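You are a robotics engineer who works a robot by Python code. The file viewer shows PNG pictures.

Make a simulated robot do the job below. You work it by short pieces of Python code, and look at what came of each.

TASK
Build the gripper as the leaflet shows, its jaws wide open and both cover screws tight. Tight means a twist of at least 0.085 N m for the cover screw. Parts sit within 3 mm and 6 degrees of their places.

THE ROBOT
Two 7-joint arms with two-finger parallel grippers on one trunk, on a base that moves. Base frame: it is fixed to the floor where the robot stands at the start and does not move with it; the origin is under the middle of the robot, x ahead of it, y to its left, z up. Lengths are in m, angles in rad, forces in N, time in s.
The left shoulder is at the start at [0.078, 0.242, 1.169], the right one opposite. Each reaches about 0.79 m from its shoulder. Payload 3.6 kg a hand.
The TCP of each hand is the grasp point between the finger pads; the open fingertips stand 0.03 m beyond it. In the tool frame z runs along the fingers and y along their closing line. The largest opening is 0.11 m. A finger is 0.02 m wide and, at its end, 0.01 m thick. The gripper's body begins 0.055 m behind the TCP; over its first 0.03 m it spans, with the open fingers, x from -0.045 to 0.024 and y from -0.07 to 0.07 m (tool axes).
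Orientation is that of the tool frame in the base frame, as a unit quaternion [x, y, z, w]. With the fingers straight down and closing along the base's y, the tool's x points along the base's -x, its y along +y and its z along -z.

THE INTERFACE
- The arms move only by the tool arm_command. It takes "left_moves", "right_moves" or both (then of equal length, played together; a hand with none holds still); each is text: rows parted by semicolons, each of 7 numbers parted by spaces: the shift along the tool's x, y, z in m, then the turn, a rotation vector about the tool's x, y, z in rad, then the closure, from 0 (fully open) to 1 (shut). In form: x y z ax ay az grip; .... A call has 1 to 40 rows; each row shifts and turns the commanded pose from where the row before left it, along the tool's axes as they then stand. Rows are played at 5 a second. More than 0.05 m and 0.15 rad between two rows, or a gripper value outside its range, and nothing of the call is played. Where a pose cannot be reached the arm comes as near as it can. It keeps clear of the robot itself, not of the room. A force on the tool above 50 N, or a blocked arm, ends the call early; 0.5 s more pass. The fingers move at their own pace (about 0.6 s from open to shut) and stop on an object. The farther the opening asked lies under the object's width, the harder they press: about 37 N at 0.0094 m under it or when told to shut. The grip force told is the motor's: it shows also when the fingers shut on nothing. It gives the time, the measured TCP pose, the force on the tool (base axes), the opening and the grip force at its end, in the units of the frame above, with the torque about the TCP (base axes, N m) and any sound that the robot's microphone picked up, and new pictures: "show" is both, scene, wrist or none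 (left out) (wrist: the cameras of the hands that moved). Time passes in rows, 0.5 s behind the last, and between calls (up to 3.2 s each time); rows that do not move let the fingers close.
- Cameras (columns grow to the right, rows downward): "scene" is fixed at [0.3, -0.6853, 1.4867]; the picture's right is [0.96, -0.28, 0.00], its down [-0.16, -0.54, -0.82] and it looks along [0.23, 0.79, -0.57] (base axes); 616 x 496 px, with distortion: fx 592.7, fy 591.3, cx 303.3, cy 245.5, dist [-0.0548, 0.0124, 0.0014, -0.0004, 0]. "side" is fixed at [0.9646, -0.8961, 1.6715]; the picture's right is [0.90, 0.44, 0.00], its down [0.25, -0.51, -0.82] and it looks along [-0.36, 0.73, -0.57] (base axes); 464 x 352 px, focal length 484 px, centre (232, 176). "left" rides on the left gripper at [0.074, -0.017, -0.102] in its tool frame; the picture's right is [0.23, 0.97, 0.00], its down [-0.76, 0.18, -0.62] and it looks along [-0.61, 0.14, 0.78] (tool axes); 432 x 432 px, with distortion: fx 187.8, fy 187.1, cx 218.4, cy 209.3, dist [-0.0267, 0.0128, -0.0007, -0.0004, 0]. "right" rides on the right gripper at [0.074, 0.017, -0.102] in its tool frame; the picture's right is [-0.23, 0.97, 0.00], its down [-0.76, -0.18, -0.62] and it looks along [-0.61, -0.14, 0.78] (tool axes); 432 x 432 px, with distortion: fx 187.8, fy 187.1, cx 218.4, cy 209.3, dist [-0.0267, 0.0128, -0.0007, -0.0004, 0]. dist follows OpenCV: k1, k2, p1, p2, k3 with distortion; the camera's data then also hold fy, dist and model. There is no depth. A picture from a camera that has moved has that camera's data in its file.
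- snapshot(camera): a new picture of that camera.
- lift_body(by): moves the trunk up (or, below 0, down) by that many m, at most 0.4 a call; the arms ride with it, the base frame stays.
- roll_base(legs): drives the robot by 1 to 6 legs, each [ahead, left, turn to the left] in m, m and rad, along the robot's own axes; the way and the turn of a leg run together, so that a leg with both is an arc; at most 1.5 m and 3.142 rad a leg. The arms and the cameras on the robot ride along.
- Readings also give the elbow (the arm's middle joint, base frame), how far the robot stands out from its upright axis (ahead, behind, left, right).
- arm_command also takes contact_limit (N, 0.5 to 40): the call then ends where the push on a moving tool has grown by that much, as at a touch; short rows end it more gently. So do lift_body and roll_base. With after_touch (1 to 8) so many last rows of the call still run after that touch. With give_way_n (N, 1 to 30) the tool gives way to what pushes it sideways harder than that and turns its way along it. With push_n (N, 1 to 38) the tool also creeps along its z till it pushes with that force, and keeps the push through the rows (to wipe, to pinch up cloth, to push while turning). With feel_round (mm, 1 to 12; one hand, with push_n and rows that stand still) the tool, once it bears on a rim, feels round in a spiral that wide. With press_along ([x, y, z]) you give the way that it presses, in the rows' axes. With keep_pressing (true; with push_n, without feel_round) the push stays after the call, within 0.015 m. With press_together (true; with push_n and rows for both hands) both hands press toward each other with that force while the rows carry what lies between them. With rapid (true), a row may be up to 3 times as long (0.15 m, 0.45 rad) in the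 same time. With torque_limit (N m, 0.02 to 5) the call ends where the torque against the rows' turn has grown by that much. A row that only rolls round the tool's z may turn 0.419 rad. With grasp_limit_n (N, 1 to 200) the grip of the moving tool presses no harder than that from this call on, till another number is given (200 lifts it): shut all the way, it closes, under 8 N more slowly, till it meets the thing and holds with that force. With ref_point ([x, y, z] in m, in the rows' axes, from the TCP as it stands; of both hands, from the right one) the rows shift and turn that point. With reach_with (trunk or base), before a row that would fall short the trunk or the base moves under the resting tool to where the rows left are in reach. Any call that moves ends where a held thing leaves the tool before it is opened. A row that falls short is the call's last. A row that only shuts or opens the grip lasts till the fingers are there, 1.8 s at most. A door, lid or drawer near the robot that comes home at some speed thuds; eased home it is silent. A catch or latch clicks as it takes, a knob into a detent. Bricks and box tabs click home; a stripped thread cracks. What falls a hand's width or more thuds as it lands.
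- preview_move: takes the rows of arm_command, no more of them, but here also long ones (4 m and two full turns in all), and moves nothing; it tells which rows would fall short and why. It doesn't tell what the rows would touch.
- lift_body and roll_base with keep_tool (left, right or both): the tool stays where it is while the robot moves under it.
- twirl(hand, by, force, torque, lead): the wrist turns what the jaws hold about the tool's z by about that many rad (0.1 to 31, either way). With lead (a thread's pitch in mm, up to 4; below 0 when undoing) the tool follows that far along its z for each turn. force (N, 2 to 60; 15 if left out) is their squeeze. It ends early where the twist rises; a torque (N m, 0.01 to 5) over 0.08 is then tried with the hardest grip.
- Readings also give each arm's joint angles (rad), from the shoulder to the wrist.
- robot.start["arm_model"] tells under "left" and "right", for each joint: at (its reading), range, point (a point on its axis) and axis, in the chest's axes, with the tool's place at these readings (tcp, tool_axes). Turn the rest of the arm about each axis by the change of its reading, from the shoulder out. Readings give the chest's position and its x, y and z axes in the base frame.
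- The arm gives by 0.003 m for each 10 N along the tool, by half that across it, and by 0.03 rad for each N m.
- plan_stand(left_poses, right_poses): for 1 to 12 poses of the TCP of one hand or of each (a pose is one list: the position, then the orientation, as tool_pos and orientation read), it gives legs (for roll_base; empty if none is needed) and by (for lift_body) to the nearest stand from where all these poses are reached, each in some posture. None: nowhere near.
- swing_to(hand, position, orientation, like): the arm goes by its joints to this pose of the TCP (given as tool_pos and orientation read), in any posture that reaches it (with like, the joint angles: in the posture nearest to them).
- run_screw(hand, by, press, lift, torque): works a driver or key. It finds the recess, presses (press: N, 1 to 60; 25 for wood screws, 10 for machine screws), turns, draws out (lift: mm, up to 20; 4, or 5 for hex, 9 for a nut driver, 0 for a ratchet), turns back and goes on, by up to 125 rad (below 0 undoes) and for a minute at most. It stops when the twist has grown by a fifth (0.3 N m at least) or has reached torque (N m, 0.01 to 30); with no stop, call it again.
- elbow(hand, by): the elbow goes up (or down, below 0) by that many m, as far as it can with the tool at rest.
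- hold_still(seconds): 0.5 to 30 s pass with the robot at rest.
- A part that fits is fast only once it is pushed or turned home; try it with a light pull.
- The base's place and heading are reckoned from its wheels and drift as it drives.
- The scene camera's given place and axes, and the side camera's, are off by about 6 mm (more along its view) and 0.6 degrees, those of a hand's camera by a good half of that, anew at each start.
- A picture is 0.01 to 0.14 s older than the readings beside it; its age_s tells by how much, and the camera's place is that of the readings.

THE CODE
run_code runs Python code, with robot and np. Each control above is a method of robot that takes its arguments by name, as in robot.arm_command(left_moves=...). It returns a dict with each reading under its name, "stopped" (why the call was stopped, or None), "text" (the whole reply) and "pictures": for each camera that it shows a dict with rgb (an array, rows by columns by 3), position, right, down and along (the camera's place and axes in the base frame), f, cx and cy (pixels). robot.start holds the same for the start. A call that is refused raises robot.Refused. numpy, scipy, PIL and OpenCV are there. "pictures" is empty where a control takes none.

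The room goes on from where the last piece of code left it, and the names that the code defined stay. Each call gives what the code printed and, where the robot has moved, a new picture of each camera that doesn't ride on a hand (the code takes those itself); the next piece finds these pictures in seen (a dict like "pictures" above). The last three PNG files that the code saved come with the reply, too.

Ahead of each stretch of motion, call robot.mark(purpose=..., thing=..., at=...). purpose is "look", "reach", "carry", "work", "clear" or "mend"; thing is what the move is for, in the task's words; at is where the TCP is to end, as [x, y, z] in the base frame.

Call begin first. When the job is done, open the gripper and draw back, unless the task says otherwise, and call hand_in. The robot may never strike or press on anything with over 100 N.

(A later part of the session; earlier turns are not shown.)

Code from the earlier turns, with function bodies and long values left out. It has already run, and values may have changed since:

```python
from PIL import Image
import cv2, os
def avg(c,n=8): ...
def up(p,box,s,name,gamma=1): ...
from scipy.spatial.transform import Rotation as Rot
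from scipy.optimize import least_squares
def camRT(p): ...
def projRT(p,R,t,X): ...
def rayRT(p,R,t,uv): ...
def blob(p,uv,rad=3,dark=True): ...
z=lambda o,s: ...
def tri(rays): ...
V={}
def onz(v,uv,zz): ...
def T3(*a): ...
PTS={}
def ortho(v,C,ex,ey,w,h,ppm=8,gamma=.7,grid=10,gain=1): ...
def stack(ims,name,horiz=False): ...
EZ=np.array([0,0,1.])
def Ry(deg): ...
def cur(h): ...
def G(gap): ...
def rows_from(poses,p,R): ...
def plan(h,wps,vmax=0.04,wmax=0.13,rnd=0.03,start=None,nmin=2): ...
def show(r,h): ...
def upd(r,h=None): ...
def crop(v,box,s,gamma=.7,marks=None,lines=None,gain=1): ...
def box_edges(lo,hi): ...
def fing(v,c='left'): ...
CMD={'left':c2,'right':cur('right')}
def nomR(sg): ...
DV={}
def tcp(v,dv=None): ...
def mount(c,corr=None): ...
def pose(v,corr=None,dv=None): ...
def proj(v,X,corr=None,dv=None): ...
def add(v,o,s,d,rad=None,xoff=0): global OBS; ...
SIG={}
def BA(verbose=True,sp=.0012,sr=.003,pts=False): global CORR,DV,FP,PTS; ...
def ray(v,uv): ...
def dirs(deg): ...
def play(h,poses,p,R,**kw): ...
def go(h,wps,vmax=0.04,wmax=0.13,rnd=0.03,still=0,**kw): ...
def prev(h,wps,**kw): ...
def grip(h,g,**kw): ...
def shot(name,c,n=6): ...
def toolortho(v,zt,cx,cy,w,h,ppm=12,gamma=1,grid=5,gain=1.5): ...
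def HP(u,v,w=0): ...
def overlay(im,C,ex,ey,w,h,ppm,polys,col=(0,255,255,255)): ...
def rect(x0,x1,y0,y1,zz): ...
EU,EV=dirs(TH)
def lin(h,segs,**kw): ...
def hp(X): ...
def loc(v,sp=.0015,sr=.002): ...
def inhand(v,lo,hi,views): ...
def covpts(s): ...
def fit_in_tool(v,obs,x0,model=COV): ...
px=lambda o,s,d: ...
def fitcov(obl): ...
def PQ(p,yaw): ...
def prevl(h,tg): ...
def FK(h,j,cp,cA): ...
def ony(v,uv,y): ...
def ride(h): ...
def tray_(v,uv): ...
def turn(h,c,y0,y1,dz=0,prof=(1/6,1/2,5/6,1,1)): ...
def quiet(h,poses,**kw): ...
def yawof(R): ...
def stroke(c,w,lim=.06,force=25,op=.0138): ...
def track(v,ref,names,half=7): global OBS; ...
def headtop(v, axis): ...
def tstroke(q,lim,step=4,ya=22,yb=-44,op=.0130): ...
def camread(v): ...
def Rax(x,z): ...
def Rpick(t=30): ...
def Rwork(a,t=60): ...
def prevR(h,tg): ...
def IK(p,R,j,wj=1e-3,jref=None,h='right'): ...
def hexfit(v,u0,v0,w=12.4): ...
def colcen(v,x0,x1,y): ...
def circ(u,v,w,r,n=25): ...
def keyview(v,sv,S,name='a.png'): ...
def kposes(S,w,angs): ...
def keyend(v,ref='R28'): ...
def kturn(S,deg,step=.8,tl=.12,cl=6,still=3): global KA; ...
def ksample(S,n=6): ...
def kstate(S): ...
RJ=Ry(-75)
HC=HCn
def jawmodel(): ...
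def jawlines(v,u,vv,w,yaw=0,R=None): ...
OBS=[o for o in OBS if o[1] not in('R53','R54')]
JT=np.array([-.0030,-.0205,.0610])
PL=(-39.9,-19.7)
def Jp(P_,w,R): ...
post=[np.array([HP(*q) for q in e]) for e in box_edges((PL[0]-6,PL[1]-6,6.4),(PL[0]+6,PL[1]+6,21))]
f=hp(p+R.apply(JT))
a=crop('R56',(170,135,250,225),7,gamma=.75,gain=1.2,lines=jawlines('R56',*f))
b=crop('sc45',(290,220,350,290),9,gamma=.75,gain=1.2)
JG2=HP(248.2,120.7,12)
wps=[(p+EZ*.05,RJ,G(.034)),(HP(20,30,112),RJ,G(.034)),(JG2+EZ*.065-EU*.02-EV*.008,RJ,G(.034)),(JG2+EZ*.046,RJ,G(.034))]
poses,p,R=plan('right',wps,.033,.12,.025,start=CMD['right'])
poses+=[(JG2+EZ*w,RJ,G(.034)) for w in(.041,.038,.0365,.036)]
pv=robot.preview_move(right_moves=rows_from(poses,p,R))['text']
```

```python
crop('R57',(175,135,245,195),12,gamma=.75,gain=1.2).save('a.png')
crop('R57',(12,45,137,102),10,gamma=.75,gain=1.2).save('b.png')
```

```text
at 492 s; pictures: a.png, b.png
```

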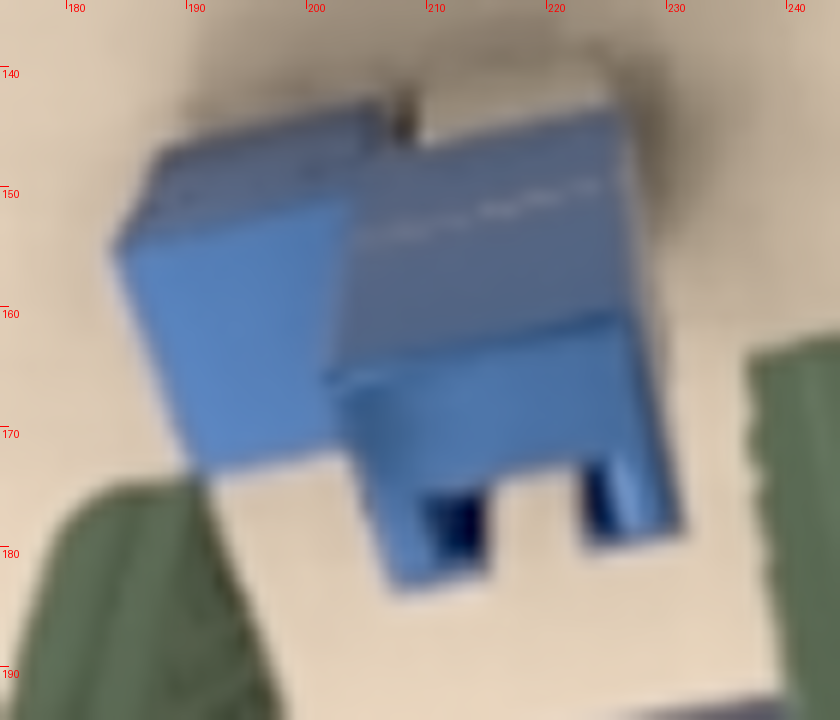

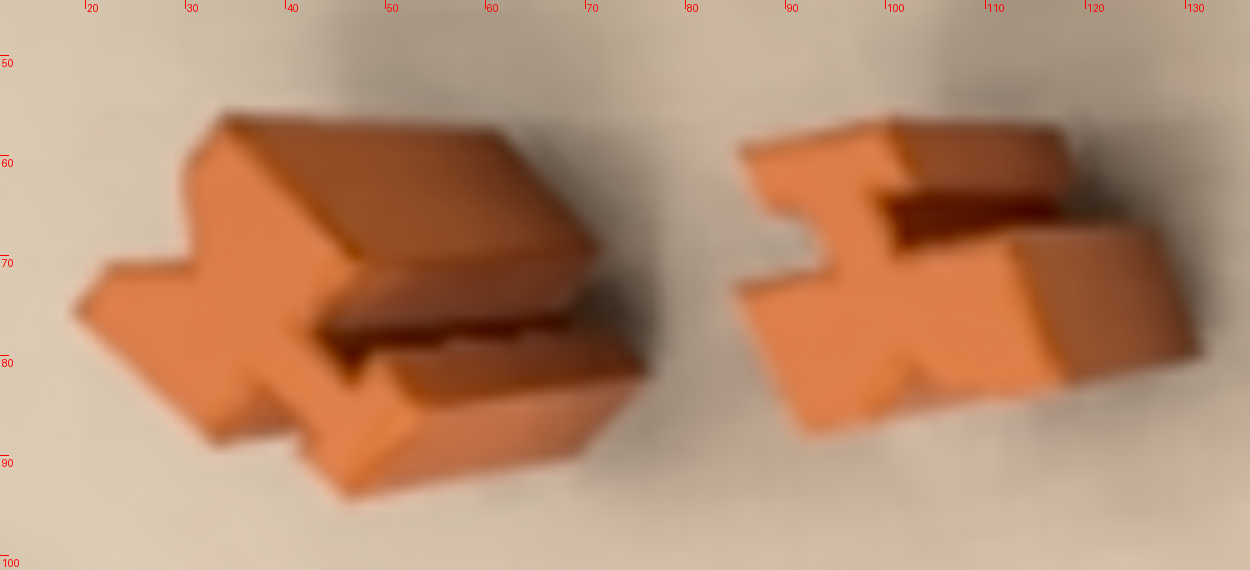

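```python
add('R57',(175,135),12,{'J2b':(159,148),'B2nl':(109,247),'B2nr':(196,478),'U2nl':(324,373),'U2fl':(628,312)})
add('R57',(12,45),10,{'P1a':(224,112),'P1b':(366,263),'P1c':(72,311),'P1d':(214,446),'P1e':(428,409),'P1f':(348,502),'P2a':(1062,388),'P2b':(1008,234),'P2c':(888,118),'P2d':(738,149),'P2e':(733,289),'P2f':(806,437),'P1g':(498,130),'P1h':(602,250),'P2g':(1203,354)})
add('R52',(80,140),12,{'P1c':(97,368),'P1d':(189,455),'P1e':(380,421),'P1f':(298,490),'P2d':(698,262),'P2e':(674,349),'P2f':(717,445),'P1g':(414,114),'P1h':(490,193),'P2g':(1032,272)})
SIG['R57']=2
BA(False); HCn=(PTS['Hl']+PTS['Hr'])/2; print('HC shift',(HCn-HC)*1000); HC=HCn
for n in ['J2a','J2b','B2nl','B2nr','U2nl','U2fl']+sorted(k for k in PTS if k[:2] in('P1','P2')): print(n,hp(PTS[n]).round(1),[(v,(proj(v,PTS[n])[0]-uv).round(1).tolist()) for m,v,uv in OBS if m==n and np.abs(proj(v,PTS[n])[0]-uv).max()>.6])
print((DV['R57']*1000).round(1),hp(tcp('R57')[0])); camread('R57')
```

```text
HC shift [-0.0118  0.0127 -0.0735]
J2a [261.6  90.1 -49.5] []
J2b [240.3  89.6 -49.4] []
B2nl [239.7  89.  -26.4] [('R26', [-0.7, -0.1]), ('sc30', [0.5, -1.0])]
B2nr [261.1  89.1 -25.6] []
U2nl [239.6 110.2   7.8] []
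U2fl [240.1 131.1   7.8] []
P1a [143.3  13.4 -20.7] []
P1b [152.3  16.2 -20.6] [('R52', [0.4, 0.6])]
P1c [150.2  -6.3 -19.5] []
P1d [159.3  -4.1 -20.1] []
P1e [160.9  12.4 -22. ] []
P1f [164.7   2.6 -20.5] []
P1g [143.7  13.4 -48.6] []
P1h [152.3  15.4 -49.5] []
P2a [171.6  62.2 -20.5] [('R26', [-0.9, -0.2]), ('R57', [0.7, 0.1])]
P2b [162.   63.1 -20.6] [('R16', [-0.0, 0.7])]
P2c [154.3  58.9 -20.6] []
P2d [153.3  47.4 -20.2] []
P2e [160.1  41.2 -20.8] []
P2f [169.5  40.  -21.5] []
P2g [171.3  61.7 -49.9] []
[-0.1 -1.   0.5 -1.3  3.3 -7.5] [249.1921 120.3898  48.5448]
R57 read [-1.7 -3.7  1.7] [ 0.  0. -8.] cam [-0.5 -2.5 -0. ] [-0.9 -1.1 -7. ]
at 492 s; pictures: none, as the robot has not moved
```

```python
p,R=CMD['right']; CMD['right']=(p+np.array([-.0003,-.0011,.0005]),Rot.from_rotvec([-.0005,.001,-.0075])*R)
JG2=HP(248.0,120.7,12)
r=lin('right',[(JG2+EZ*.028,RJ,1),(JG2+EZ*.008,RJ,3),(JG2+EZ*.002,RJ,2),(JG2,RJ,2)],contact_limit=6)
r=grip('right',1.0)
shot('R58','right',16)
def jawtool(v,off):
    p,R=tcp(v); return [proj(v,p+R.apply(off+np.c_[-e[:,0],e[:,1],-e[:,2]]/1000)) for e in jawmodel()]
stack([crop(v,(170,145,250,225),8,gamma=.75,gain=1.2,lines=jawtool(v,JT)) for v in('R55','R58')],'a.png',True)
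def shift(v1,v2,box):
    x0,y0,x1,y1=box; f=lambda v:(V[v]['f32'][...,2]-V[v]['f32'][...,0]).astype(np.float32)
    A=f(v1)[y0:y1,x0:x1]; B=f(v2)
    def g(x):
        I=cv2.getRectSubPix(B,(x1-x0,y1-y0),((x0+x1-1)/2+float(x[0]),(y0+y1-1)/2+float(x[1]))); return ((I-I.mean())/I.std()-(A-A.mean())/A.std()).ravel()
    return least_squares(g,[0,0],jac=lambda x:np.c_[(g(x+[.3,0])-g(x-[.3,0]))/.6,(g(x+[0,.3])-g(x-[0,.3]))/.6]).x
print(shift('R54','R58',(200,194,230,216)),shift('R54','R58',(174,155,228,172)))
```

```text
right t 494.5 pos [0.7352, -0.2151, 0.9271] yaw -74.89 zax [ 0.  0. -1.] F [0.1, 0.2, 0.0] T [-0.01, -0.03, -0.01] gap 0.0335 gf 0.2 stopped: None
    ["right joints allow a turn about the tool's z of: [4.712, -1.222]"]
   read-cmd [-0.5 -0.1  0.5]
right t 495.1 pos [0.7349, -0.2147, 0.9273] yaw -74.89 zax [-0.0016  0.0012 -1.    ] F [-0.6, -0.5, -0.7] T [0.0, -0.01, 0.0] gap 0.0216 gf 36.8 stopped: None
    ["right joints allow a turn about the tool's z of: [4.712, -1.222]"]
   read-cmd [-0.8  0.3  0.7]
[-0.1267  0.4099] [0.1211 0.3224]
at 495 s; pictures: scene, side, a.png
```

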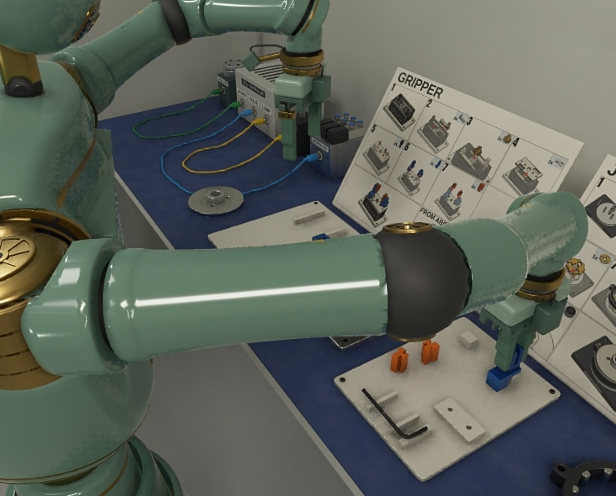

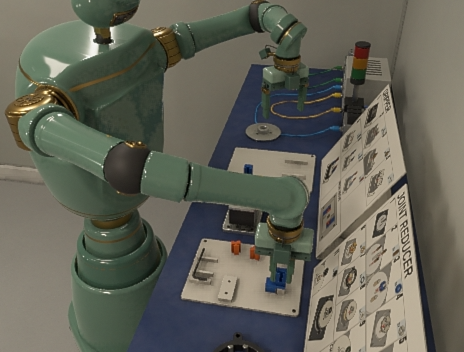

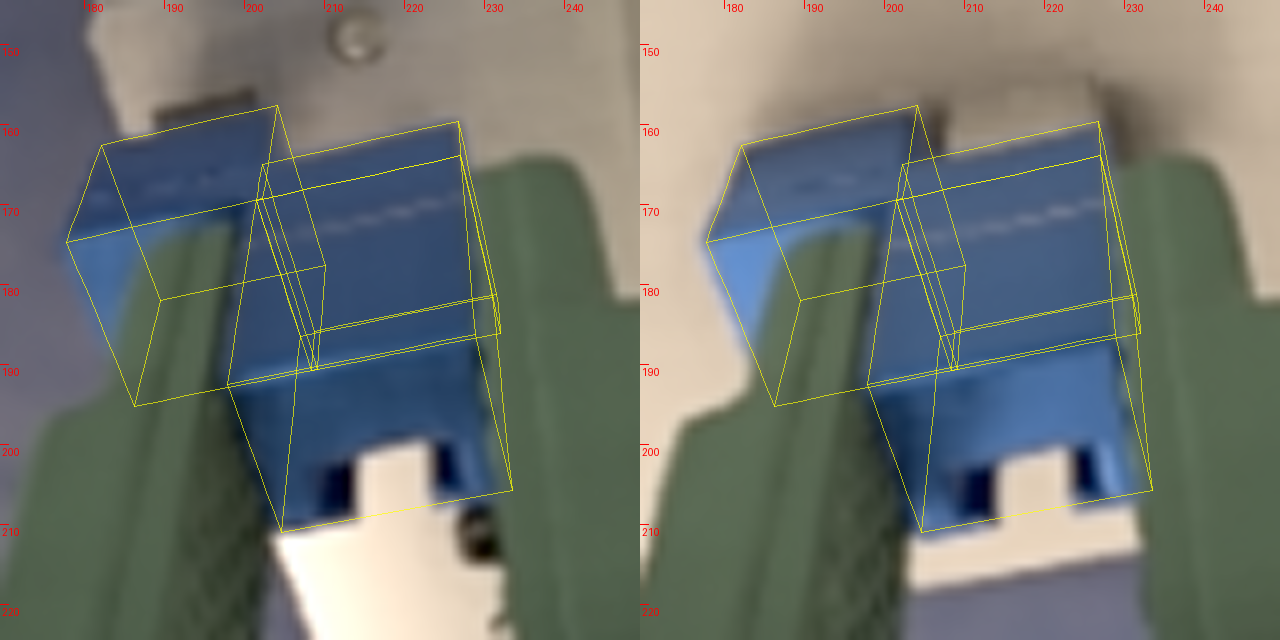

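```python
JT=np.array([-.0033,-.0205,.0610])
ims=[]
for v in('R7','R12','R15','R29','sc45'):
    C=HP(40,20.5,21); im=ortho(v,C,EU,EV,30,30,8,gamma=.9,grid=5,gain=1.5); k=17 if v[0]=='R' else 12
    im2=crop(v,tuple((np.r_[proj(v,C)[0]-k,proj(v,C)[0]+k]).clip(0).astype(int)),7 if k==17 else 10,gamma=.9,gain=1.5,lines=[proj(v,np.array([HP(*q) for q in e])) for e in box_edges((34,14.5,6.4),(46,26.5,21))])
    o=Image.new('RGB',(245,490)); o.paste(im,(0,0)); o.paste(im2,(0,245)); ims.append(o)
stack(ims,'a.png',True); print([v for v in V if v[0]=='L' and v in DV])
```

```text
['L1', 'L2', 'L3', 'L4', 'L5', 'L6', 'L7', 'L8', 'L9', 'L11', 'L12', 'L13', 'L14', 'L16', 'L18', 'L20', 'L21', 'L22']
at 495 s; pictures: a.png
```

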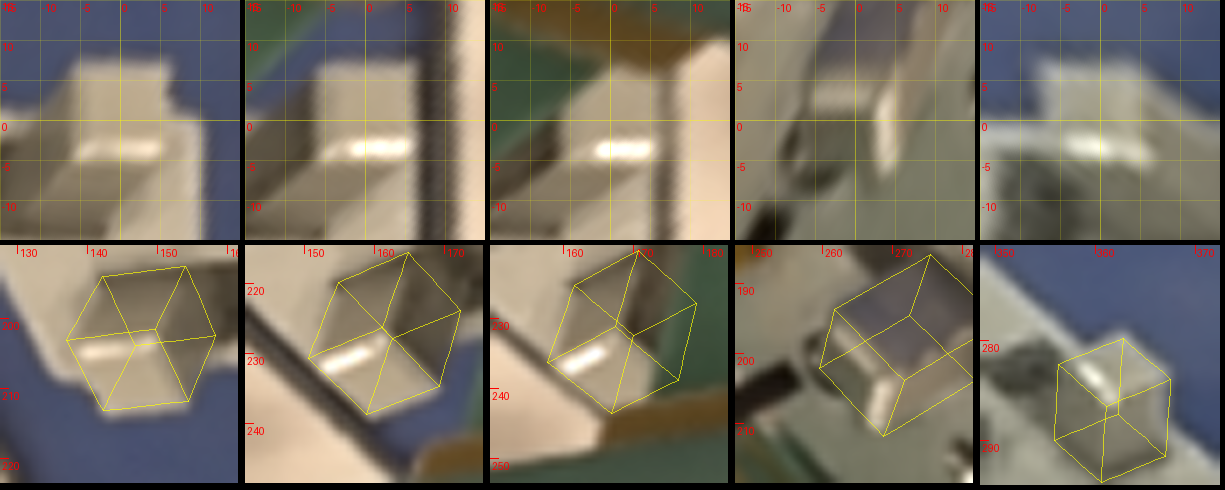

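```python
PR=(40.0,20.9); RJ2=Ry(-255)
robot.mark(purpose='carry',thing='jaw',at=Jp(PR,7,RJ2).tolist())
p,R=CMD['right']; tgt=Jp(PR,25,RJ2)
wps=[(p+EZ*.035,RJ,1.),(HP(195,90,92),Ry(-135),1.),(HP(125,48,104),Ry(-205),1.),(tgt+EZ*.017+EU*.012+EV*.007,RJ2,1.),(tgt+EZ*.008,RJ2,1.)]
poses,p,R=plan('right',wps,.028,.22,.025,start=CMD['right'])
poses=[(p+EZ*.003,R,1.)]+poses+[(tgt+EZ*w/1000,RJ2,1.) for w in(4.5,2.5,1.2,.4,0,0)]
print([hp(q+S.apply(JT)).round().tolist()+[round(yawof(S))] for q,S,_ in poses])
pv=robot.preview_move(right_moves=rows_from(poses,p,R))['text']; print(pv)
if 'every row' in pv:
    r=play('right',poses,p,R); shot('R59','right',16); shot('sc47','scene',8); shot('sd47','side',8)
    crop('R59',(60,20,360,270),3.8,gamma=.8,gain=1.1,marks=[proj('R59',PTS[n])[0] for n in('Bnl','Bfl','Bfr','Bnr','D1','D5','Hub','T1a','T2a')]).save('a.png')
```

```text
[[251.0, 100.0, -46.0, -75], [251.0, 100.0, -42.0, -75], [251.0, 100.0, -23.0, -76], [241.0, 96.0, -8.0, -83], [226.0, 90.0, 1.0, -95], [212.0, 85.0, 10.0, -107], [197.0, 81.0, 19.0, -119], [183.0, 78.0, 27.0, -131], [169.0, 74.0, 32.0, -143], [156.0, 71.0, 34.0, -155], [143.0, 68.0, 36.0, -167], [131.0, 65.0, 38.0, -179], [119.0, 62.0, 41.0, 169], [108.0, 59.0, 42.0, 157], [96.0, 54.0, 43.0, 145], [82.0, 47.0, 43.0, 133], [69.0, 39.0, 42.0, 121], [57.0, 31.0, 42.0, 110], [45.0, 24.0, 37.0, 105], [40.0, 21.0, 33.0, 105], [40.0, 21.0, 29.0, 105], [40.0, 21.0, 27.0, 105], [40.0, 21.0, 26.0, 105], [40.0, 21.0, 25.0, 105], [40.0, 21.0, 25.0, 105], [40.0, 21.0, 25.0, 105]]
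every row is in reach
Traceback (most recent call last):
  File "code158", line 10, in <module>
    r=play('right',poses,p,R); shot('R59','right',16); shot('sc47','scene',8); shot('sd47','side',8)
  File "code13", line 3, in play
    r=robot.arm_command(**{h+'_moves':rows_from(poses,p,R)},**kw); GR[h]=poses[-1][2]
Refused: row 5 steps farther than a row can; nothing moved
at 495 s; pictures: scene, side
```

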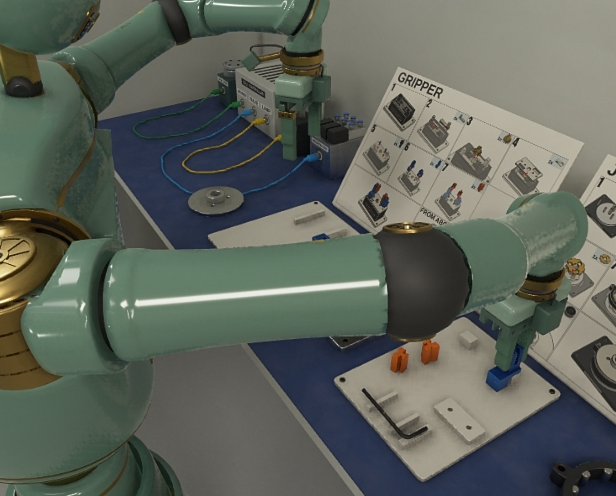

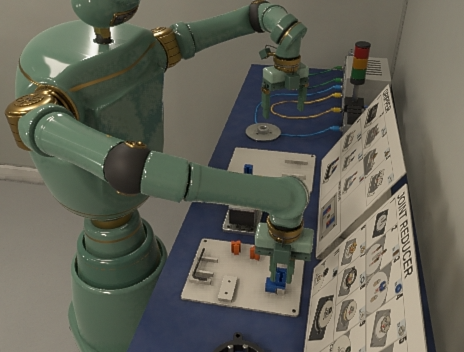

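```python
poses,p,R=plan('right',wps,.028,.146,.025,start=CMD['right'])
poses=[(p+EZ*.003,R,1.)]+poses+[(tgt+EZ*w/1000,RJ2,1.) for w in(4.5,2.5,1.2,.4,0,0)]
print(len(poses))
r=play('right',poses,p,R); shot('R59','right',16); shot('sc47','scene',8); shot('sd47','side',8)
crop('R59',(60,20,360,270),3.8,gamma=.8,gain=1.1,marks=[proj('R59',PTS[n])[0] for n in('Bnl','Bfl','Bfr','Bnr','D1','D5','Hub','T1a','T2a')]).save('a.png')
```

```text
33
right t 501.9 pos [0.5645, -0.0495, 1.0001] yaw 105.37 zax [ 0. -0. -1.] F [-0.5, 0.3, -0.4] T [-0.04, 0.02, 0.0] gap 0.0216 gf 36.6 stopped: None
    ["right joints allow a turn about the tool's z of: [1.222, -5.236]"]
   read-cmd [-2.  -1.1 -0.5]
at 502 s; pictures: scene, side, a.png
```

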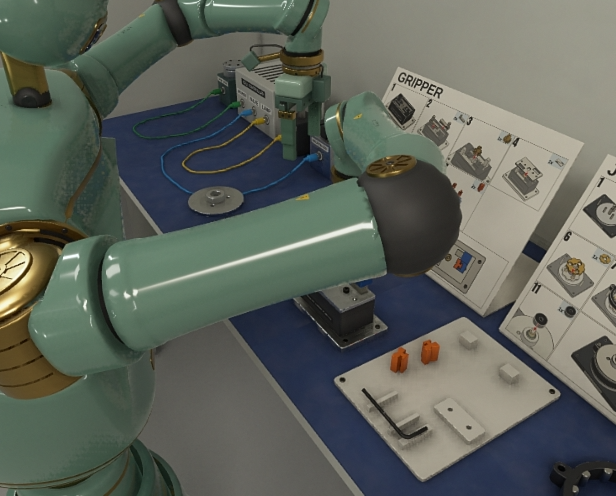

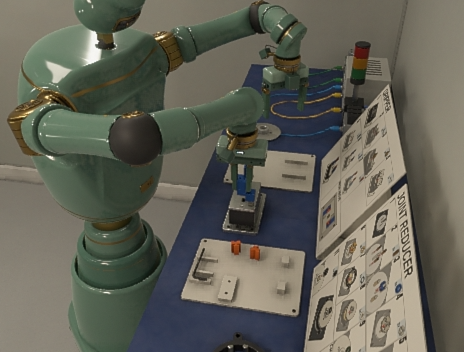

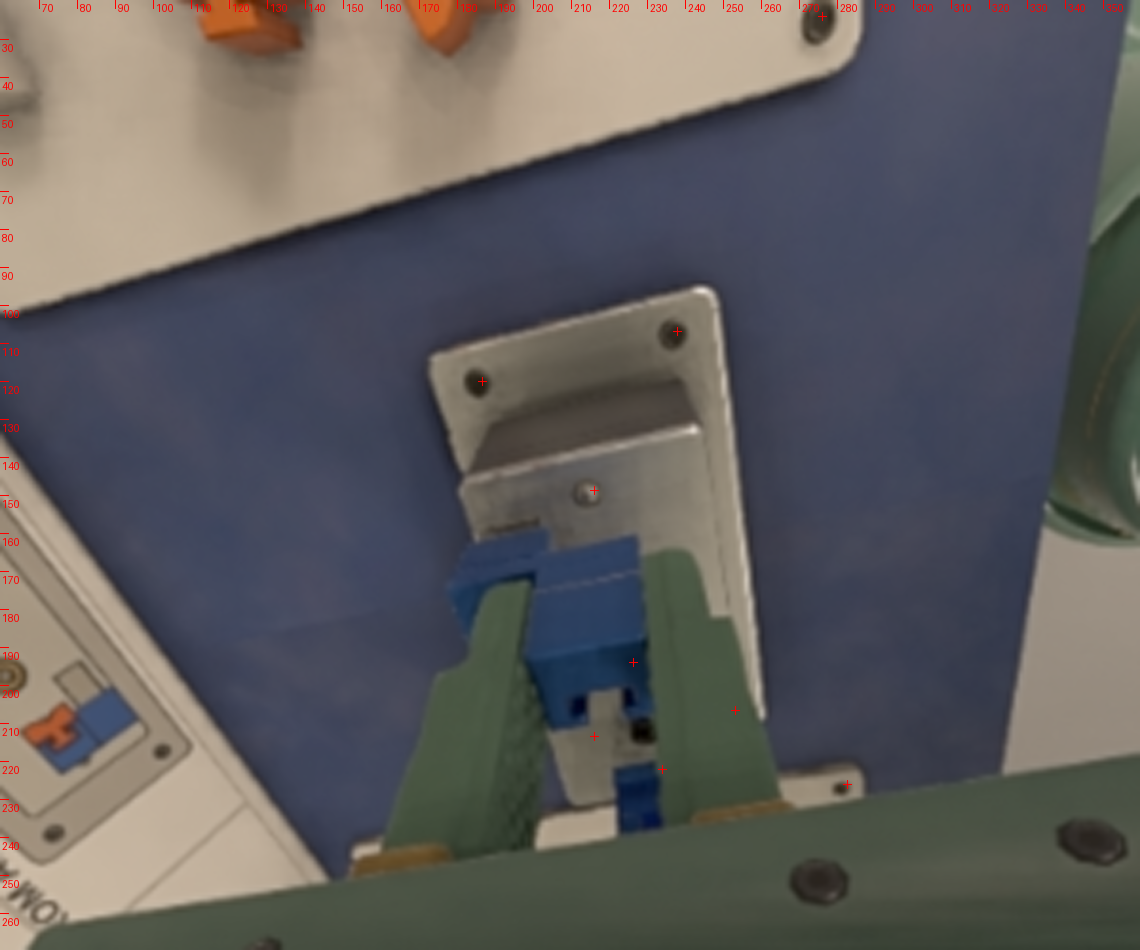

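```python
add('R59',(60,20),3.8,{'T2a':(818,21)},rad=7);add('R59',(60,20),3.8,{'Bfr':(476,383),'Bnr':(672,333)},rad=5); add('R59',(60,20),3.8,{'T1a':(840,789)},rad=3)
add('R59',(60,20),3.8,{'D5':(587,493)})
loc('R59',.0015,.003); camread('R59')
p,R=tcp('R59'); f=hp(p+R.apply(JT)); print('foot',f.round(2),yawof(R))
post=[np.array([HP(*q) for q in e]) for e in box_edges((PR[0]-6,PR[1]-6,6.4),(PR[0]+6,PR[1]+6,22))]
a=crop('R59',(170,135,250,225),7,gamma=.75,gain=1.2,lines=jawlines('R59',*f,180)+[proj('R59',e) for e in post])
b=crop('sd47',(225,160,270,215),11,gamma=.75,gain=1.2,lines=jawlines('sd47',*f,180))
stack([a,b],'a.png',True)
```

```text
R59 dv [-1.79 -0.42 -0.84 -1.85 -1.45  6.41] res [[-0.1, 0.1], [-0.2, -0.2], [-0.0, -0.1], [0.2, -0.1], [0.2, 0.3]] tcp(h) [43.25 -1.44 85.16]
R59 read [-2.  -1.1 -0.5] [0.  0.  6.4] cam [-2.3 -0.7 -0.6] [ 0.4 -0.2  5.4]
foot [39.95 19.1  24.17] 105.36697250158406
at 502 s; pictures: a.png
```

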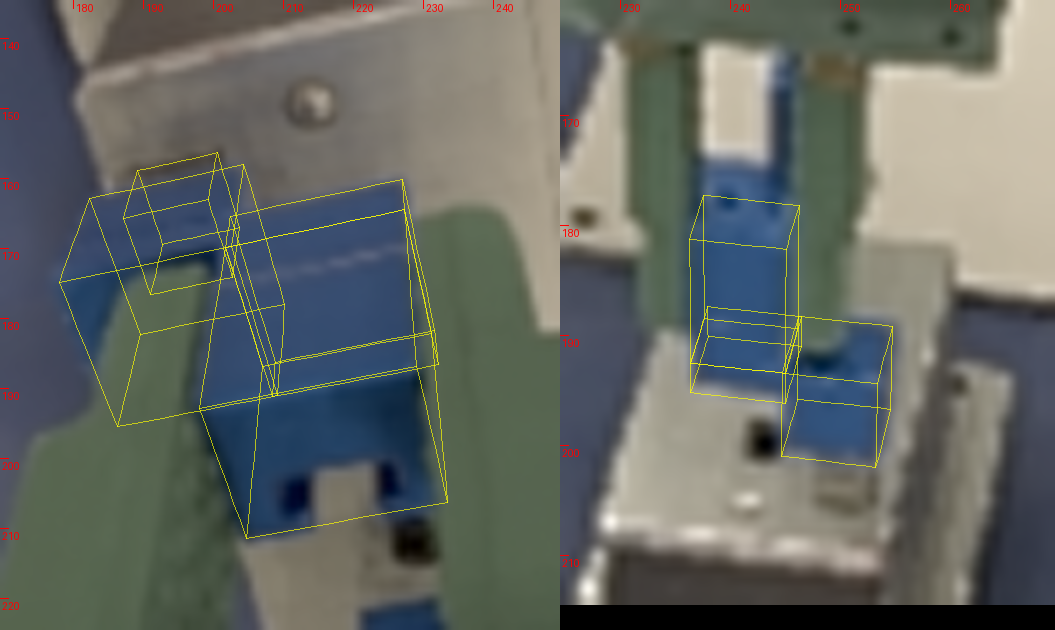

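```python
p,R=CMD['right']; R=Rot.from_rotvec([-.0005,-.0005,.006])*R; CMD['right']=(HP(40.0,19.25,24.3)-R.apply(JT),R)
r=lin('right',[(Jp(PR,23.3,RJ2),RJ2,3),(Jp(PR,21.5,RJ2),RJ2,2),(Jp(PR,17,RJ2),RJ2,4),(Jp(PR,9,RJ2),RJ2,4),(Jp(PR,5.5,RJ2),RJ2,4)],contact_limit=7)
print(hp(cur('right')[0]+cur('right')[1].apply(JT)))
shot('R60','right',12); shot('sd48','side',8)
track('R60','R59',['T2a','Bnr','Bfr','D5','T1a']); loc('R60',.003,.002)
p,R=tcp('R60'); f=hp(p+R.apply(JT)); print('foot',f.round(2),yawof(R))
a=crop('R60',(170,135,250,225),7,gamma=.75,gain=1.2,lines=jawlines('R60',*f,180))
b=crop('sd48',(225,160,270,215),11,gamma=.75,gain=1.2,lines=jawlines('sd48',*PR,6.5,180))
stack([a,b],'a.png',True)
```

```text
right t 505.7 pos [0.5654, -0.049, 0.9839] yaw 104.79 zax [-0.0016  0.0012 -1.    ] F [-2.3, -1.1, 5.5] T [-0.01, 0.09, -0.01] gap 0.0216 gf 36.6 stopped: None
    ["right joints allow a turn about the tool's z of: [1.222, -5.236]", 'heard: snap']
   read-cmd [-1.1 -0.6  2.8]
[40.2449 19.6508  8.2452]
R60 dv [-0.29  0.36  2.95  1.15 -0.16  1.34] res [[-0.1, 0.1], [-0.3, -0.5], [-0.0, -1.0], [0.5, 0.3], [0.4, 0.2]] tcp(h) [42.87  0.21 69.45]
foot [39.48 20.73  8.46] 105.07705656761145
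at 506 s; pictures: scene, side, a.png
```

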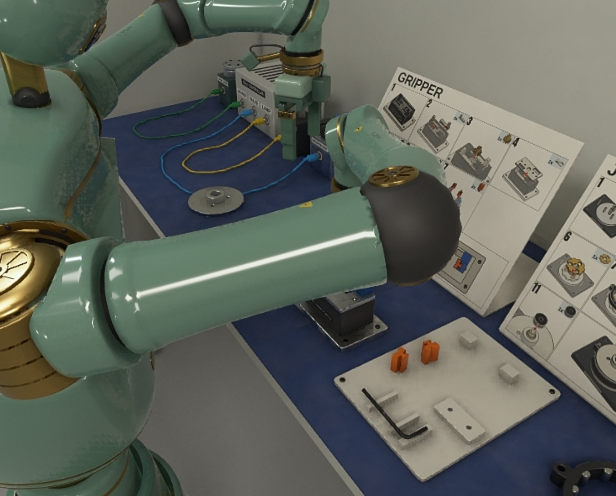

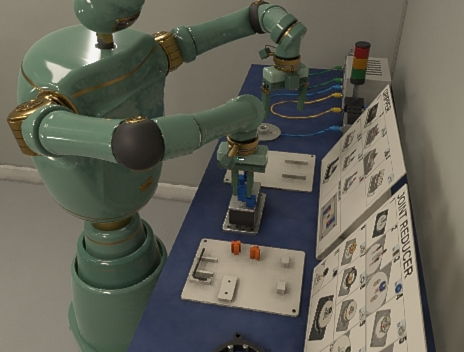

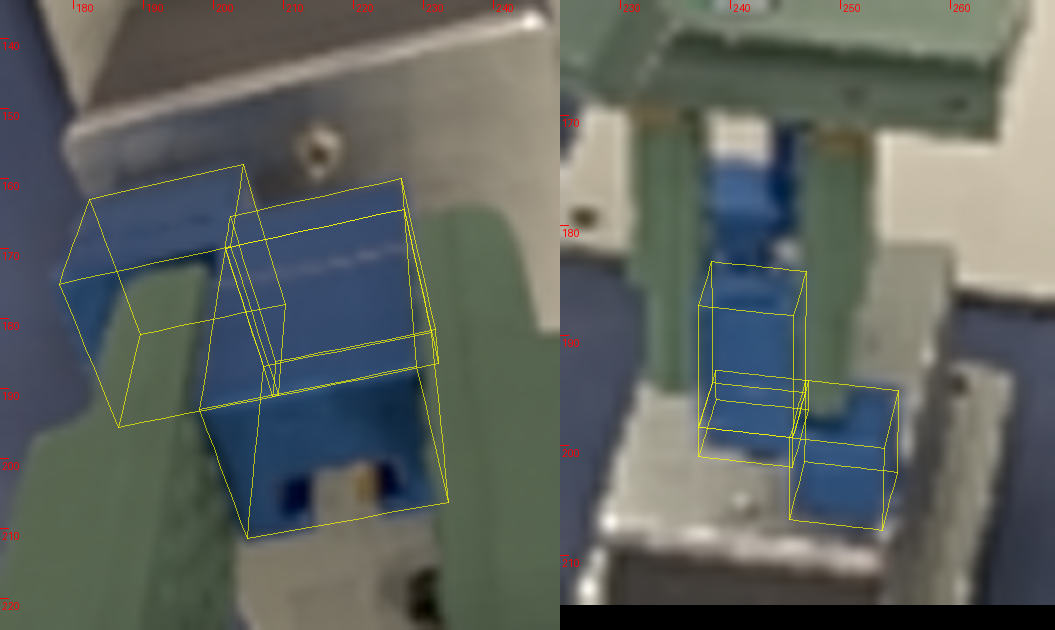

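```python
p,R=CMD['right']; robot.mark(purpose='clear',thing='jaw',at=(p+EZ*.04).tolist())
r=grip('right',G(.034))
RP1=Ry(-255+18.5); PG=HP(145.2,2.8,-10.6)
wps=[(p+EZ*.048,RJ2,G(.034)),(HP(100,1,108),Ry(-250),G(.034)),(PG+EZ*.075,RP1,G(.034)),(PG+EZ*.038,RP1,G(.034))]
poses,p,R=plan('right',wps,.028,.12,.025,start=CMD['right'])
poses+=[(PG+EZ*w,RP1,G(.034)) for w in(.033,.030,.0285,.028)]
print([hp(q+S.apply([0,0,.03])).round().tolist() for q,S,_ in poses])
pv=robot.preview_move(right_moves=rows_from(poses,p,R))['text']; print(pv)
if 'every row' in pv:
    robot.mark(purpose='reach',thing='pad',at=PG.tolist())
    r=play('right',poses,p,R); shot('R61','right',16); shot('sc49','scene',8); shot('sd49','side',8)
    crop('R61',(0,0,432,300),2.8,gamma=.8,gain=1.1,marks=[proj('R61',PTS[n])[0] for n in PTS if n[:2] in('P1','P2','T2','Bn','Bf')]).save('a.png')
```

```text
right t 506.7 pos [0.5665, -0.0478, 0.9835] yaw 104.70 zax [-0.004  -0.0019 -1.    ] F [0.6, -0.3, 0.3] T [0.01, 0.0, -0.03] gap 0.0335 gf 0.1 stopped: None
    ["right joints allow a turn about the tool's z of: [1.222, -5.236]"]
   read-cmd [0.  0.6 2.4]
[[43.0, 0.0, 43.0], [43.0, 0.0, 62.0], [51.0, 0.0, 79.0], [72.0, 1.0, 81.0], [96.0, 1.0, 75.0], [117.0, 2.0, 62.0], [135.0, 2.0, 44.0], [145.0, 3.0, 23.0], [145.0, 3.0, 4.0], [145.0, 3.0, -3.0], [145.0, 3.0, -8.0], [145.0, 3.0, -11.0], [145.0, 3.0, -12.0], [145.0, 3.0, -13.0]]
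every row is in reach
right t 509.7 pos [0.5953, -0.1482, 0.9325] yaw 123.54 zax [-0.0016  0.0054 -1.    ] F [-0.1, -0.1, 0.1] T [0.04, -0.04, 0.0] gap 0.0335 gf 0.0 stopped: None
    ["right joints allow a turn about the tool's z of: [1.745, -4.712]"]
   read-cmd [ 0.1 -2.   0.5]
at 510 s; pictures: scene, side, a.png
```

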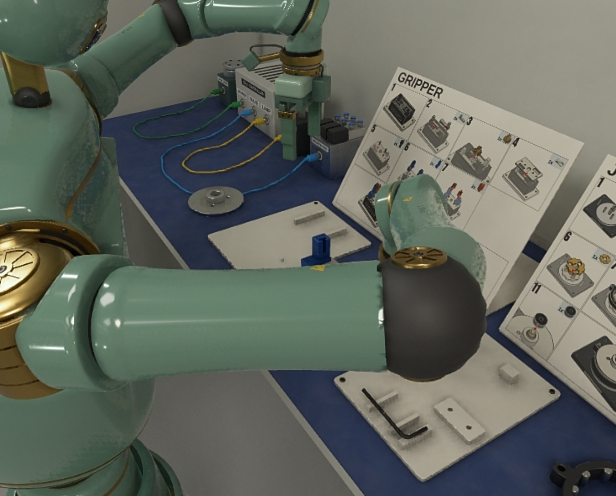

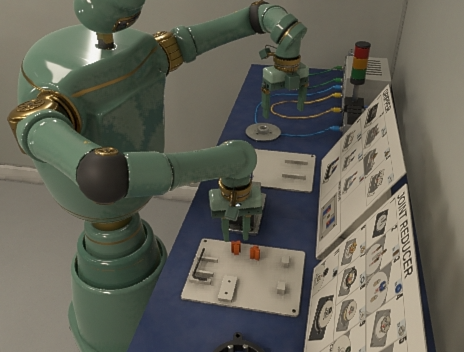

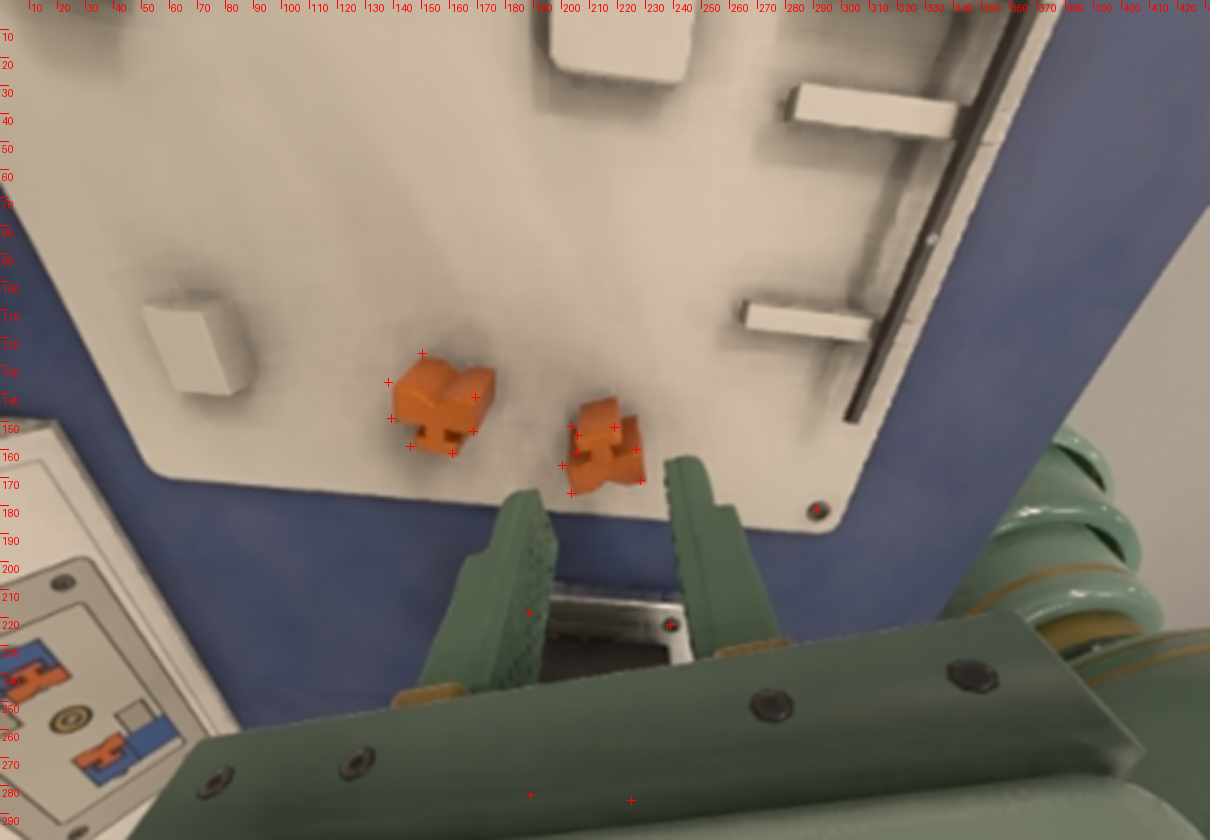

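```python
crop('R61',(132,120,240,184),11,gamma=.8,gain=1.25).save('a.png')
```

```text
at 510 s; pictures: a.png
```

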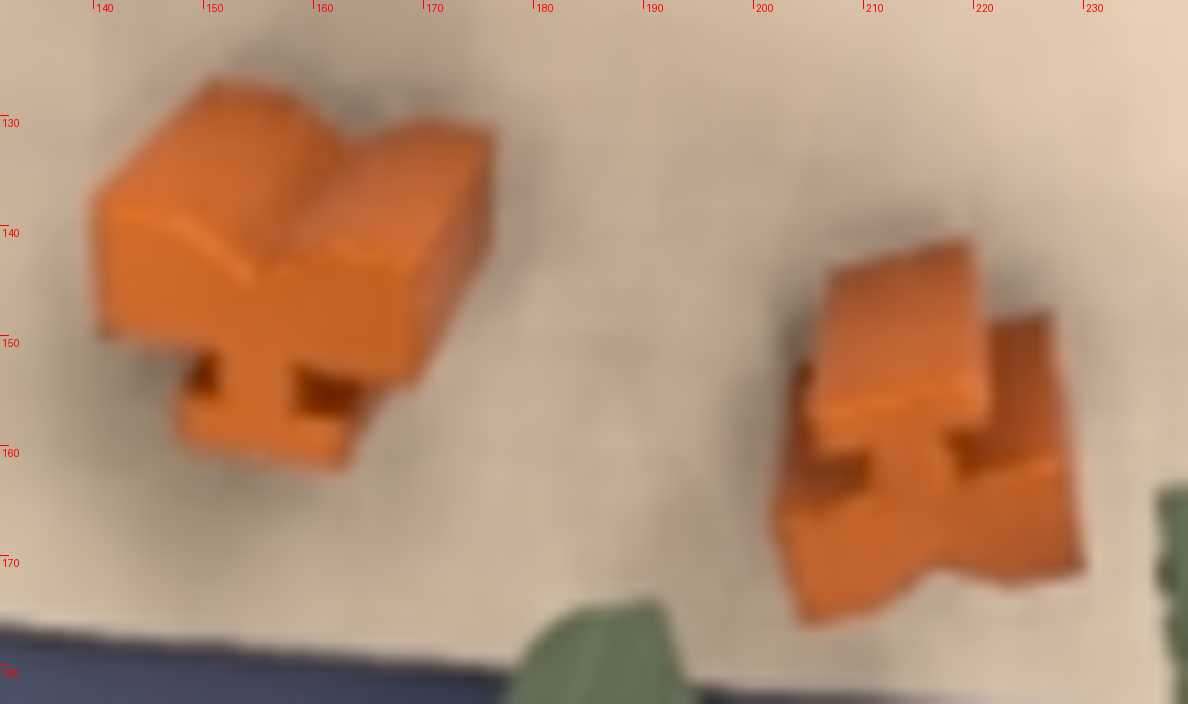

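```python
add('R61',(132,120),11,{'P1a':(801,630),'P1b':(769,520),'P1c':(1086,574),'P1d':(1066,455),'P1e':(808,408),'P1f':(985,378),'P1i':(828,270),'P1j':(972,237),'P1k':(1054,311),'P2a':(91,197),'P2b':(99,338),'P2c':(176,441),'P2d':(346,472),'P2e':(416,385),'P2f':(418,250),'P2g':(212,75),'P2h':(497,128)})
add('R61',(0,0),2.8,{'T2a':(817,511),'Bnr':(671,625)},rad=4)
OBS=[o for o in OBS if o[1] not in('R56','R60')]
SIG.update({'R61':1.5,'R59':2,'R55':1.5})
BA(False); HCn=(PTS['Hl']+PTS['Hr'])/2; print('HC shift',(HCn-HC)*1000); HC=HCn
print((DV['R61']*1000).round(1),hp(tcp('R61')[0]),yawof(tcp('R61')[1])); camread('R61')
def padpts(s):
    W,D,L,Rw,H=s
    return {'P1a':(0,W,H),'P1b':(D,W,H),'P1c':(0,-W,H),'P1d':(D,-W,H),'P1e':(L,Rw,H),'P1f':(L,-Rw,H),'P1g':(0,W,0),'P1h':(D,W,0),'P1i':(L,Rw,0),'P1j':(L,-Rw,0),'P1k':(D,-W,0),
     'P2a':(0,-W,H),'P2b':(D,-W,H),'P2c':(L,-Rw,H),'P2d':(L,Rw,H),'P2e':(D,W,H),'P2f':(0,W,H),'P2g':(0,-W,0),'P2h':(0,W,0)}
def padX(pose_,q,w0=-49.4):
    c,s=np.cos(np.radians(pose_[2])),np.sin(np.radians(pose_[2])); return HP(pose_[0]+c*q[0]-s*q[1],pose_[1]+s*q[0]+c*q[1],w0+q[2])
def fpad(x):
    P_=padpts(x[:5]); return np.concatenate([proj(v,padX(x[5:8] if n[1]=='1' else x[8:11],P_[n]))[0]-uv for n,v,uv in OBS if n in P_])
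s=least_squares(fpad,[11,9.6,17.2,5.7,28.8,146.75,3.55,18.5,170.5,51,174.6],loss='soft_l1',f_scale=.4); PADX=s.x; print(s.x.round(2),np.sqrt(np.mean(s.fun**2)))
def padmodel(s=None):
    W,D,L,Rw,H=PADX[:5] if s is None else s
    return box_edges((0,-W,0),(D,W,H))+box_edges((L-3.6,-Rw,0),(L,Rw,H))
def padlines(v,pose_,w0=-49.4): return [proj(v,np.array([padX(pose_,q,w0) for q in e])) for e in padmodel()]
crop('R61',(132,120,240,184),11,gamma=.8,gain=1.25,lines=padlines('R61',PADX[5:8])+padlines('R61',PADX[8:11])).save('a.png')
stack([ortho(v,HP(168,120.8,7.6),EU,EV,30,30,14,gamma=.8,grid=5,gain=1.4) for v in('R52','R53')]+[ortho('R57',HP(248,120.8,7.6),EU,EV,30,30,14,gamma=.8,grid=5,gain=1.4)],'b.png',True)
```

```text
HC shift [-0.0126  0.0249  0.1479]
[ 0.9 -0.7 -0.1  2.4  0.6  4.5] [146.0973   3.4626  17.1485] 123.75538502754719
R61 read [ 0.1 -2.   0.5] [5.4 1.6 0.7] cam [ 0.4 -1.5  0.6] [7.5 1.  2.8]
[ 10.9    9.5   16.78   5.99  28.75 146.74   2.74  18.11 170.46  51.23 174.91] 0.29941087113798703
at 510 s; pictures: a.png, b.png
```

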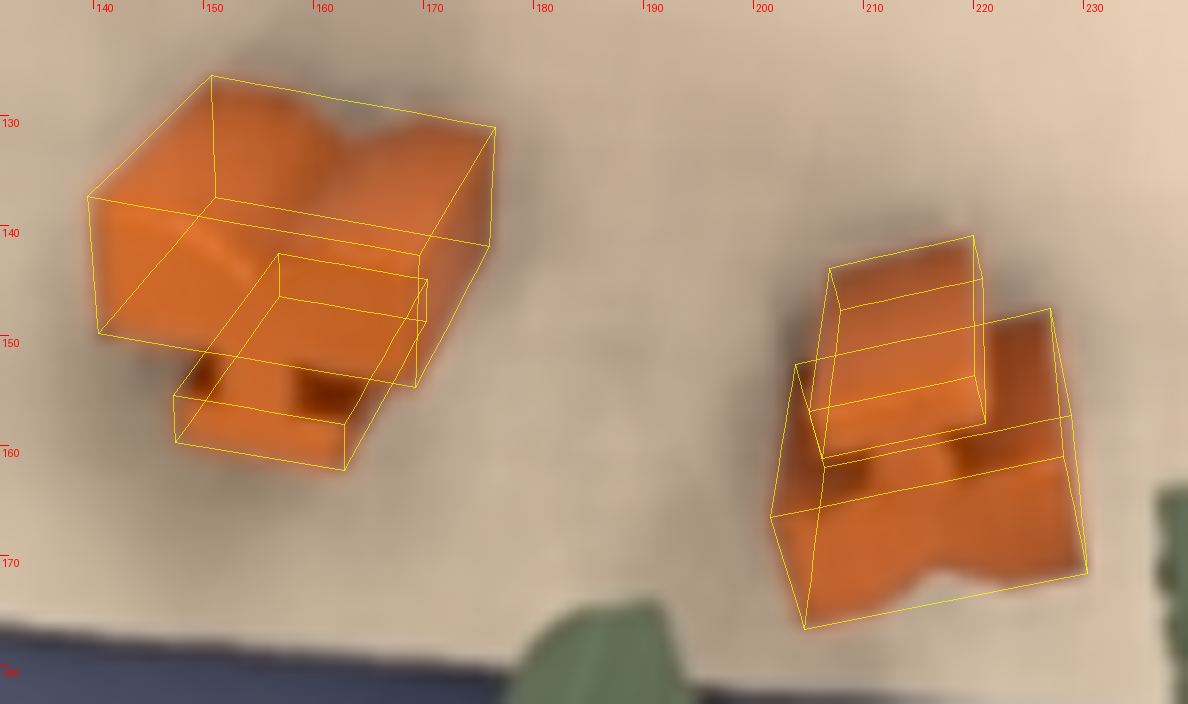

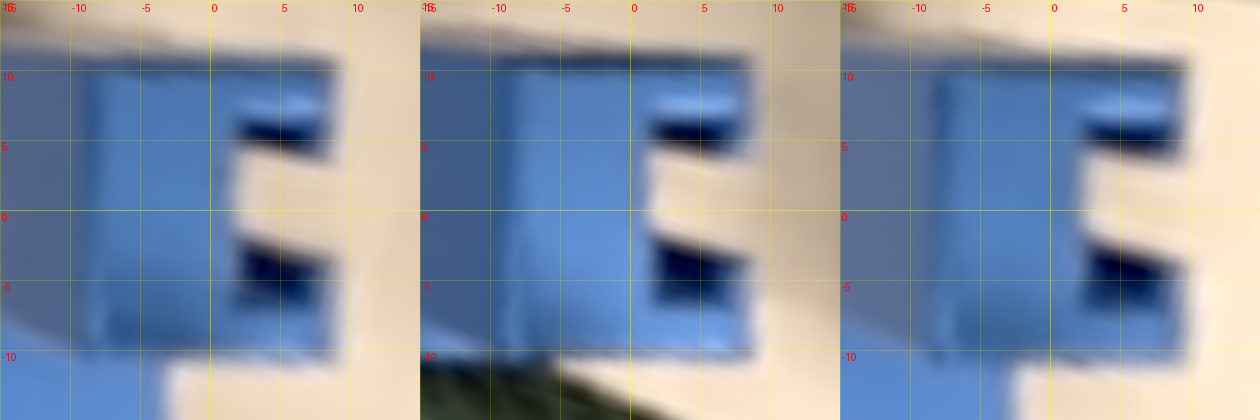

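```python
p,R=CMD['right']; CMD['right']=(p+np.array([.0008,-.0008,-.0001]),Rot.from_rotvec([.0035,.001,.0025])*R)
RP1=Ry(-255+PADX[7]); PG=padX(PADX[5:8],(-1.7,0,38.75))
r=lin('right',[(PG+EZ*.021,RP1,1),(PG+EZ*.007,RP1,3),(PG+EZ*.002,RP1,2),(PG,RP1,2)],contact_limit=5)
shot('R62','right',12)
r=grip('right',1.0)
shot('R63','right',20)
track('R62','R61',['T2a','Bnr','P2a','P2g','P2h','P2d','P1j']); loc('R62',.001,.002)
p,R=tcp('R62'); PT=R.inv().apply(padX(PADX[5:8],(0,0,0))-p); print('pad origin in tool',PT*1000)
def padtool(v,off,rv=(0,0,0)):
    p,R=tcp(v); Q=Rot.from_rotvec(rv); return [proj(v,p+R.apply(off+Q.apply(np.c_[e[:,0],-e[:,1],-e[:,2]]/1000))) for e in padmodel()]
stack([crop(v,(185,135,245,200),10,gamma=.8,gain=1.25,lines=padtool(v,PT)) for v in('R62','R63')],'a.png',True)
crop('R63',(185,135,245,200),10,gamma=.8,gain=1.25).save('b.png')
```

```text
right t 511.7 pos [0.5934, -0.1457, 0.9044] yaw 123.18 zax [-0.0046 -0.0043 -1.    ] F [0.6, -0.2, 1.0] T [-0.03, -0.02, 0.0] gap 0.0335 gf 0.1 stopped: None
    ["right joints allow a turn about the tool's z of: [1.745, -4.887]"]
   read-cmd [-1.2  0.6  0.3]
right t 512.3 pos [0.5936, -0.1455, 0.9049] yaw 123.28 zax [ 0.0034 -0.0064 -1.    ] F [1.0, 0.1, 0.1] T [0.0, 0.01, -0.01] gap 0.021 gf 36.7 stopped: None
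    ["right joints allow a turn about the tool's z of: [1.745, -4.887]"]
   read-cmd [-1.   0.8  0.8]
Traceback (most recent call last):
  File "code165", line 7, in <module>
    track('R62','R61',['T2a','Bnr','P2a','P2g','P2h','P2d','P1j']); loc('R62',.001,.002)
    ~~~~~^^^^^^^^^^^^^^^^^^^^^^^^^^^^^^^^^^^^^^^^^^^^^^^^^^^^^^^^^
  File "code63", line 7, in track
    u0=[uv for m,w_,uv in OBS if m==n and w_==ref][0]; g=u0+proj(v,PTS[n])[0]-proj(ref,PTS[n])[0]
                                                                   ~~~^^^
KeyError: 'P2h'
at 512 s; pictures: scene, side
```

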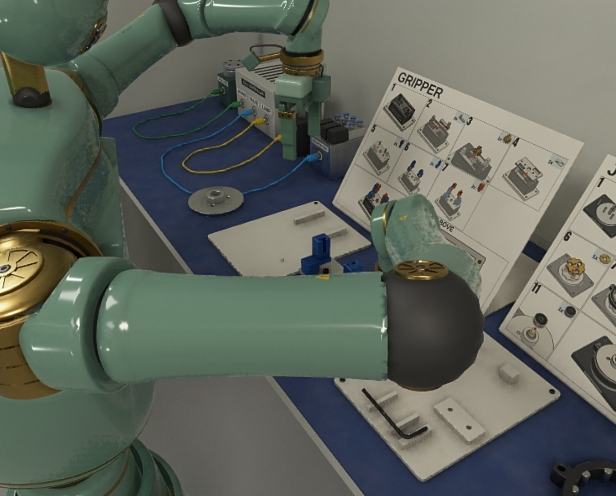

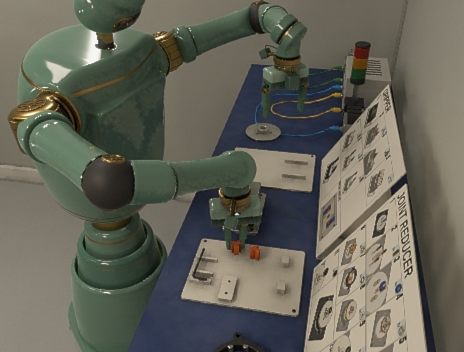

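```python
PP=padpts(PADX[:5])
for n,q in PP.items(): PTS[n]=padX(PADX[5:8] if n[1]=='1' else PADX[8:11],q)
track('R62','R61',['T2a','P2a','P2g','P2h','P2d','P1j']); loc('R62',.001,.002)
p,R=tcp('R62'); PT=R.inv().apply(padX(PADX[5:8],(0,0,0))-p); print('pad origin in tool',PT*1000)
def padtool(v,off,rv=(0,0,0)):
    p,R=tcp(v); Q=Rot.from_rotvec(rv); return [proj(v,p+R.apply(off+Q.apply(np.c_[e[:,0],-e[:,1],-e[:,2]]/1000))) for e in padmodel()]
stack([crop(v,(185,135,245,200),10,gamma=.8,gain=1.25,lines=padtool(v,PT)) for v in('R62','R63')],'a.png',True)
crop('R63',(185,135,245,200),12,gamma=.8,gain=1.25).save('b.png')
```

```text
R62 dv [-0.89  1.04 -0.32 -1.16 -0.78  0.91] res [[-1.5, -0.2], [0.1, -0.1], [-0.3, 0.2], [0.9, 0.3], [-0.2, -0.4], [0.1, -0.0], [0.5, 0.1]] tcp(h) [143.88   1.62 -10.97]
pad origin in tool [ 3.0079 -0.1744 38.4345]
at 512 s; pictures: a.png, b.png
```

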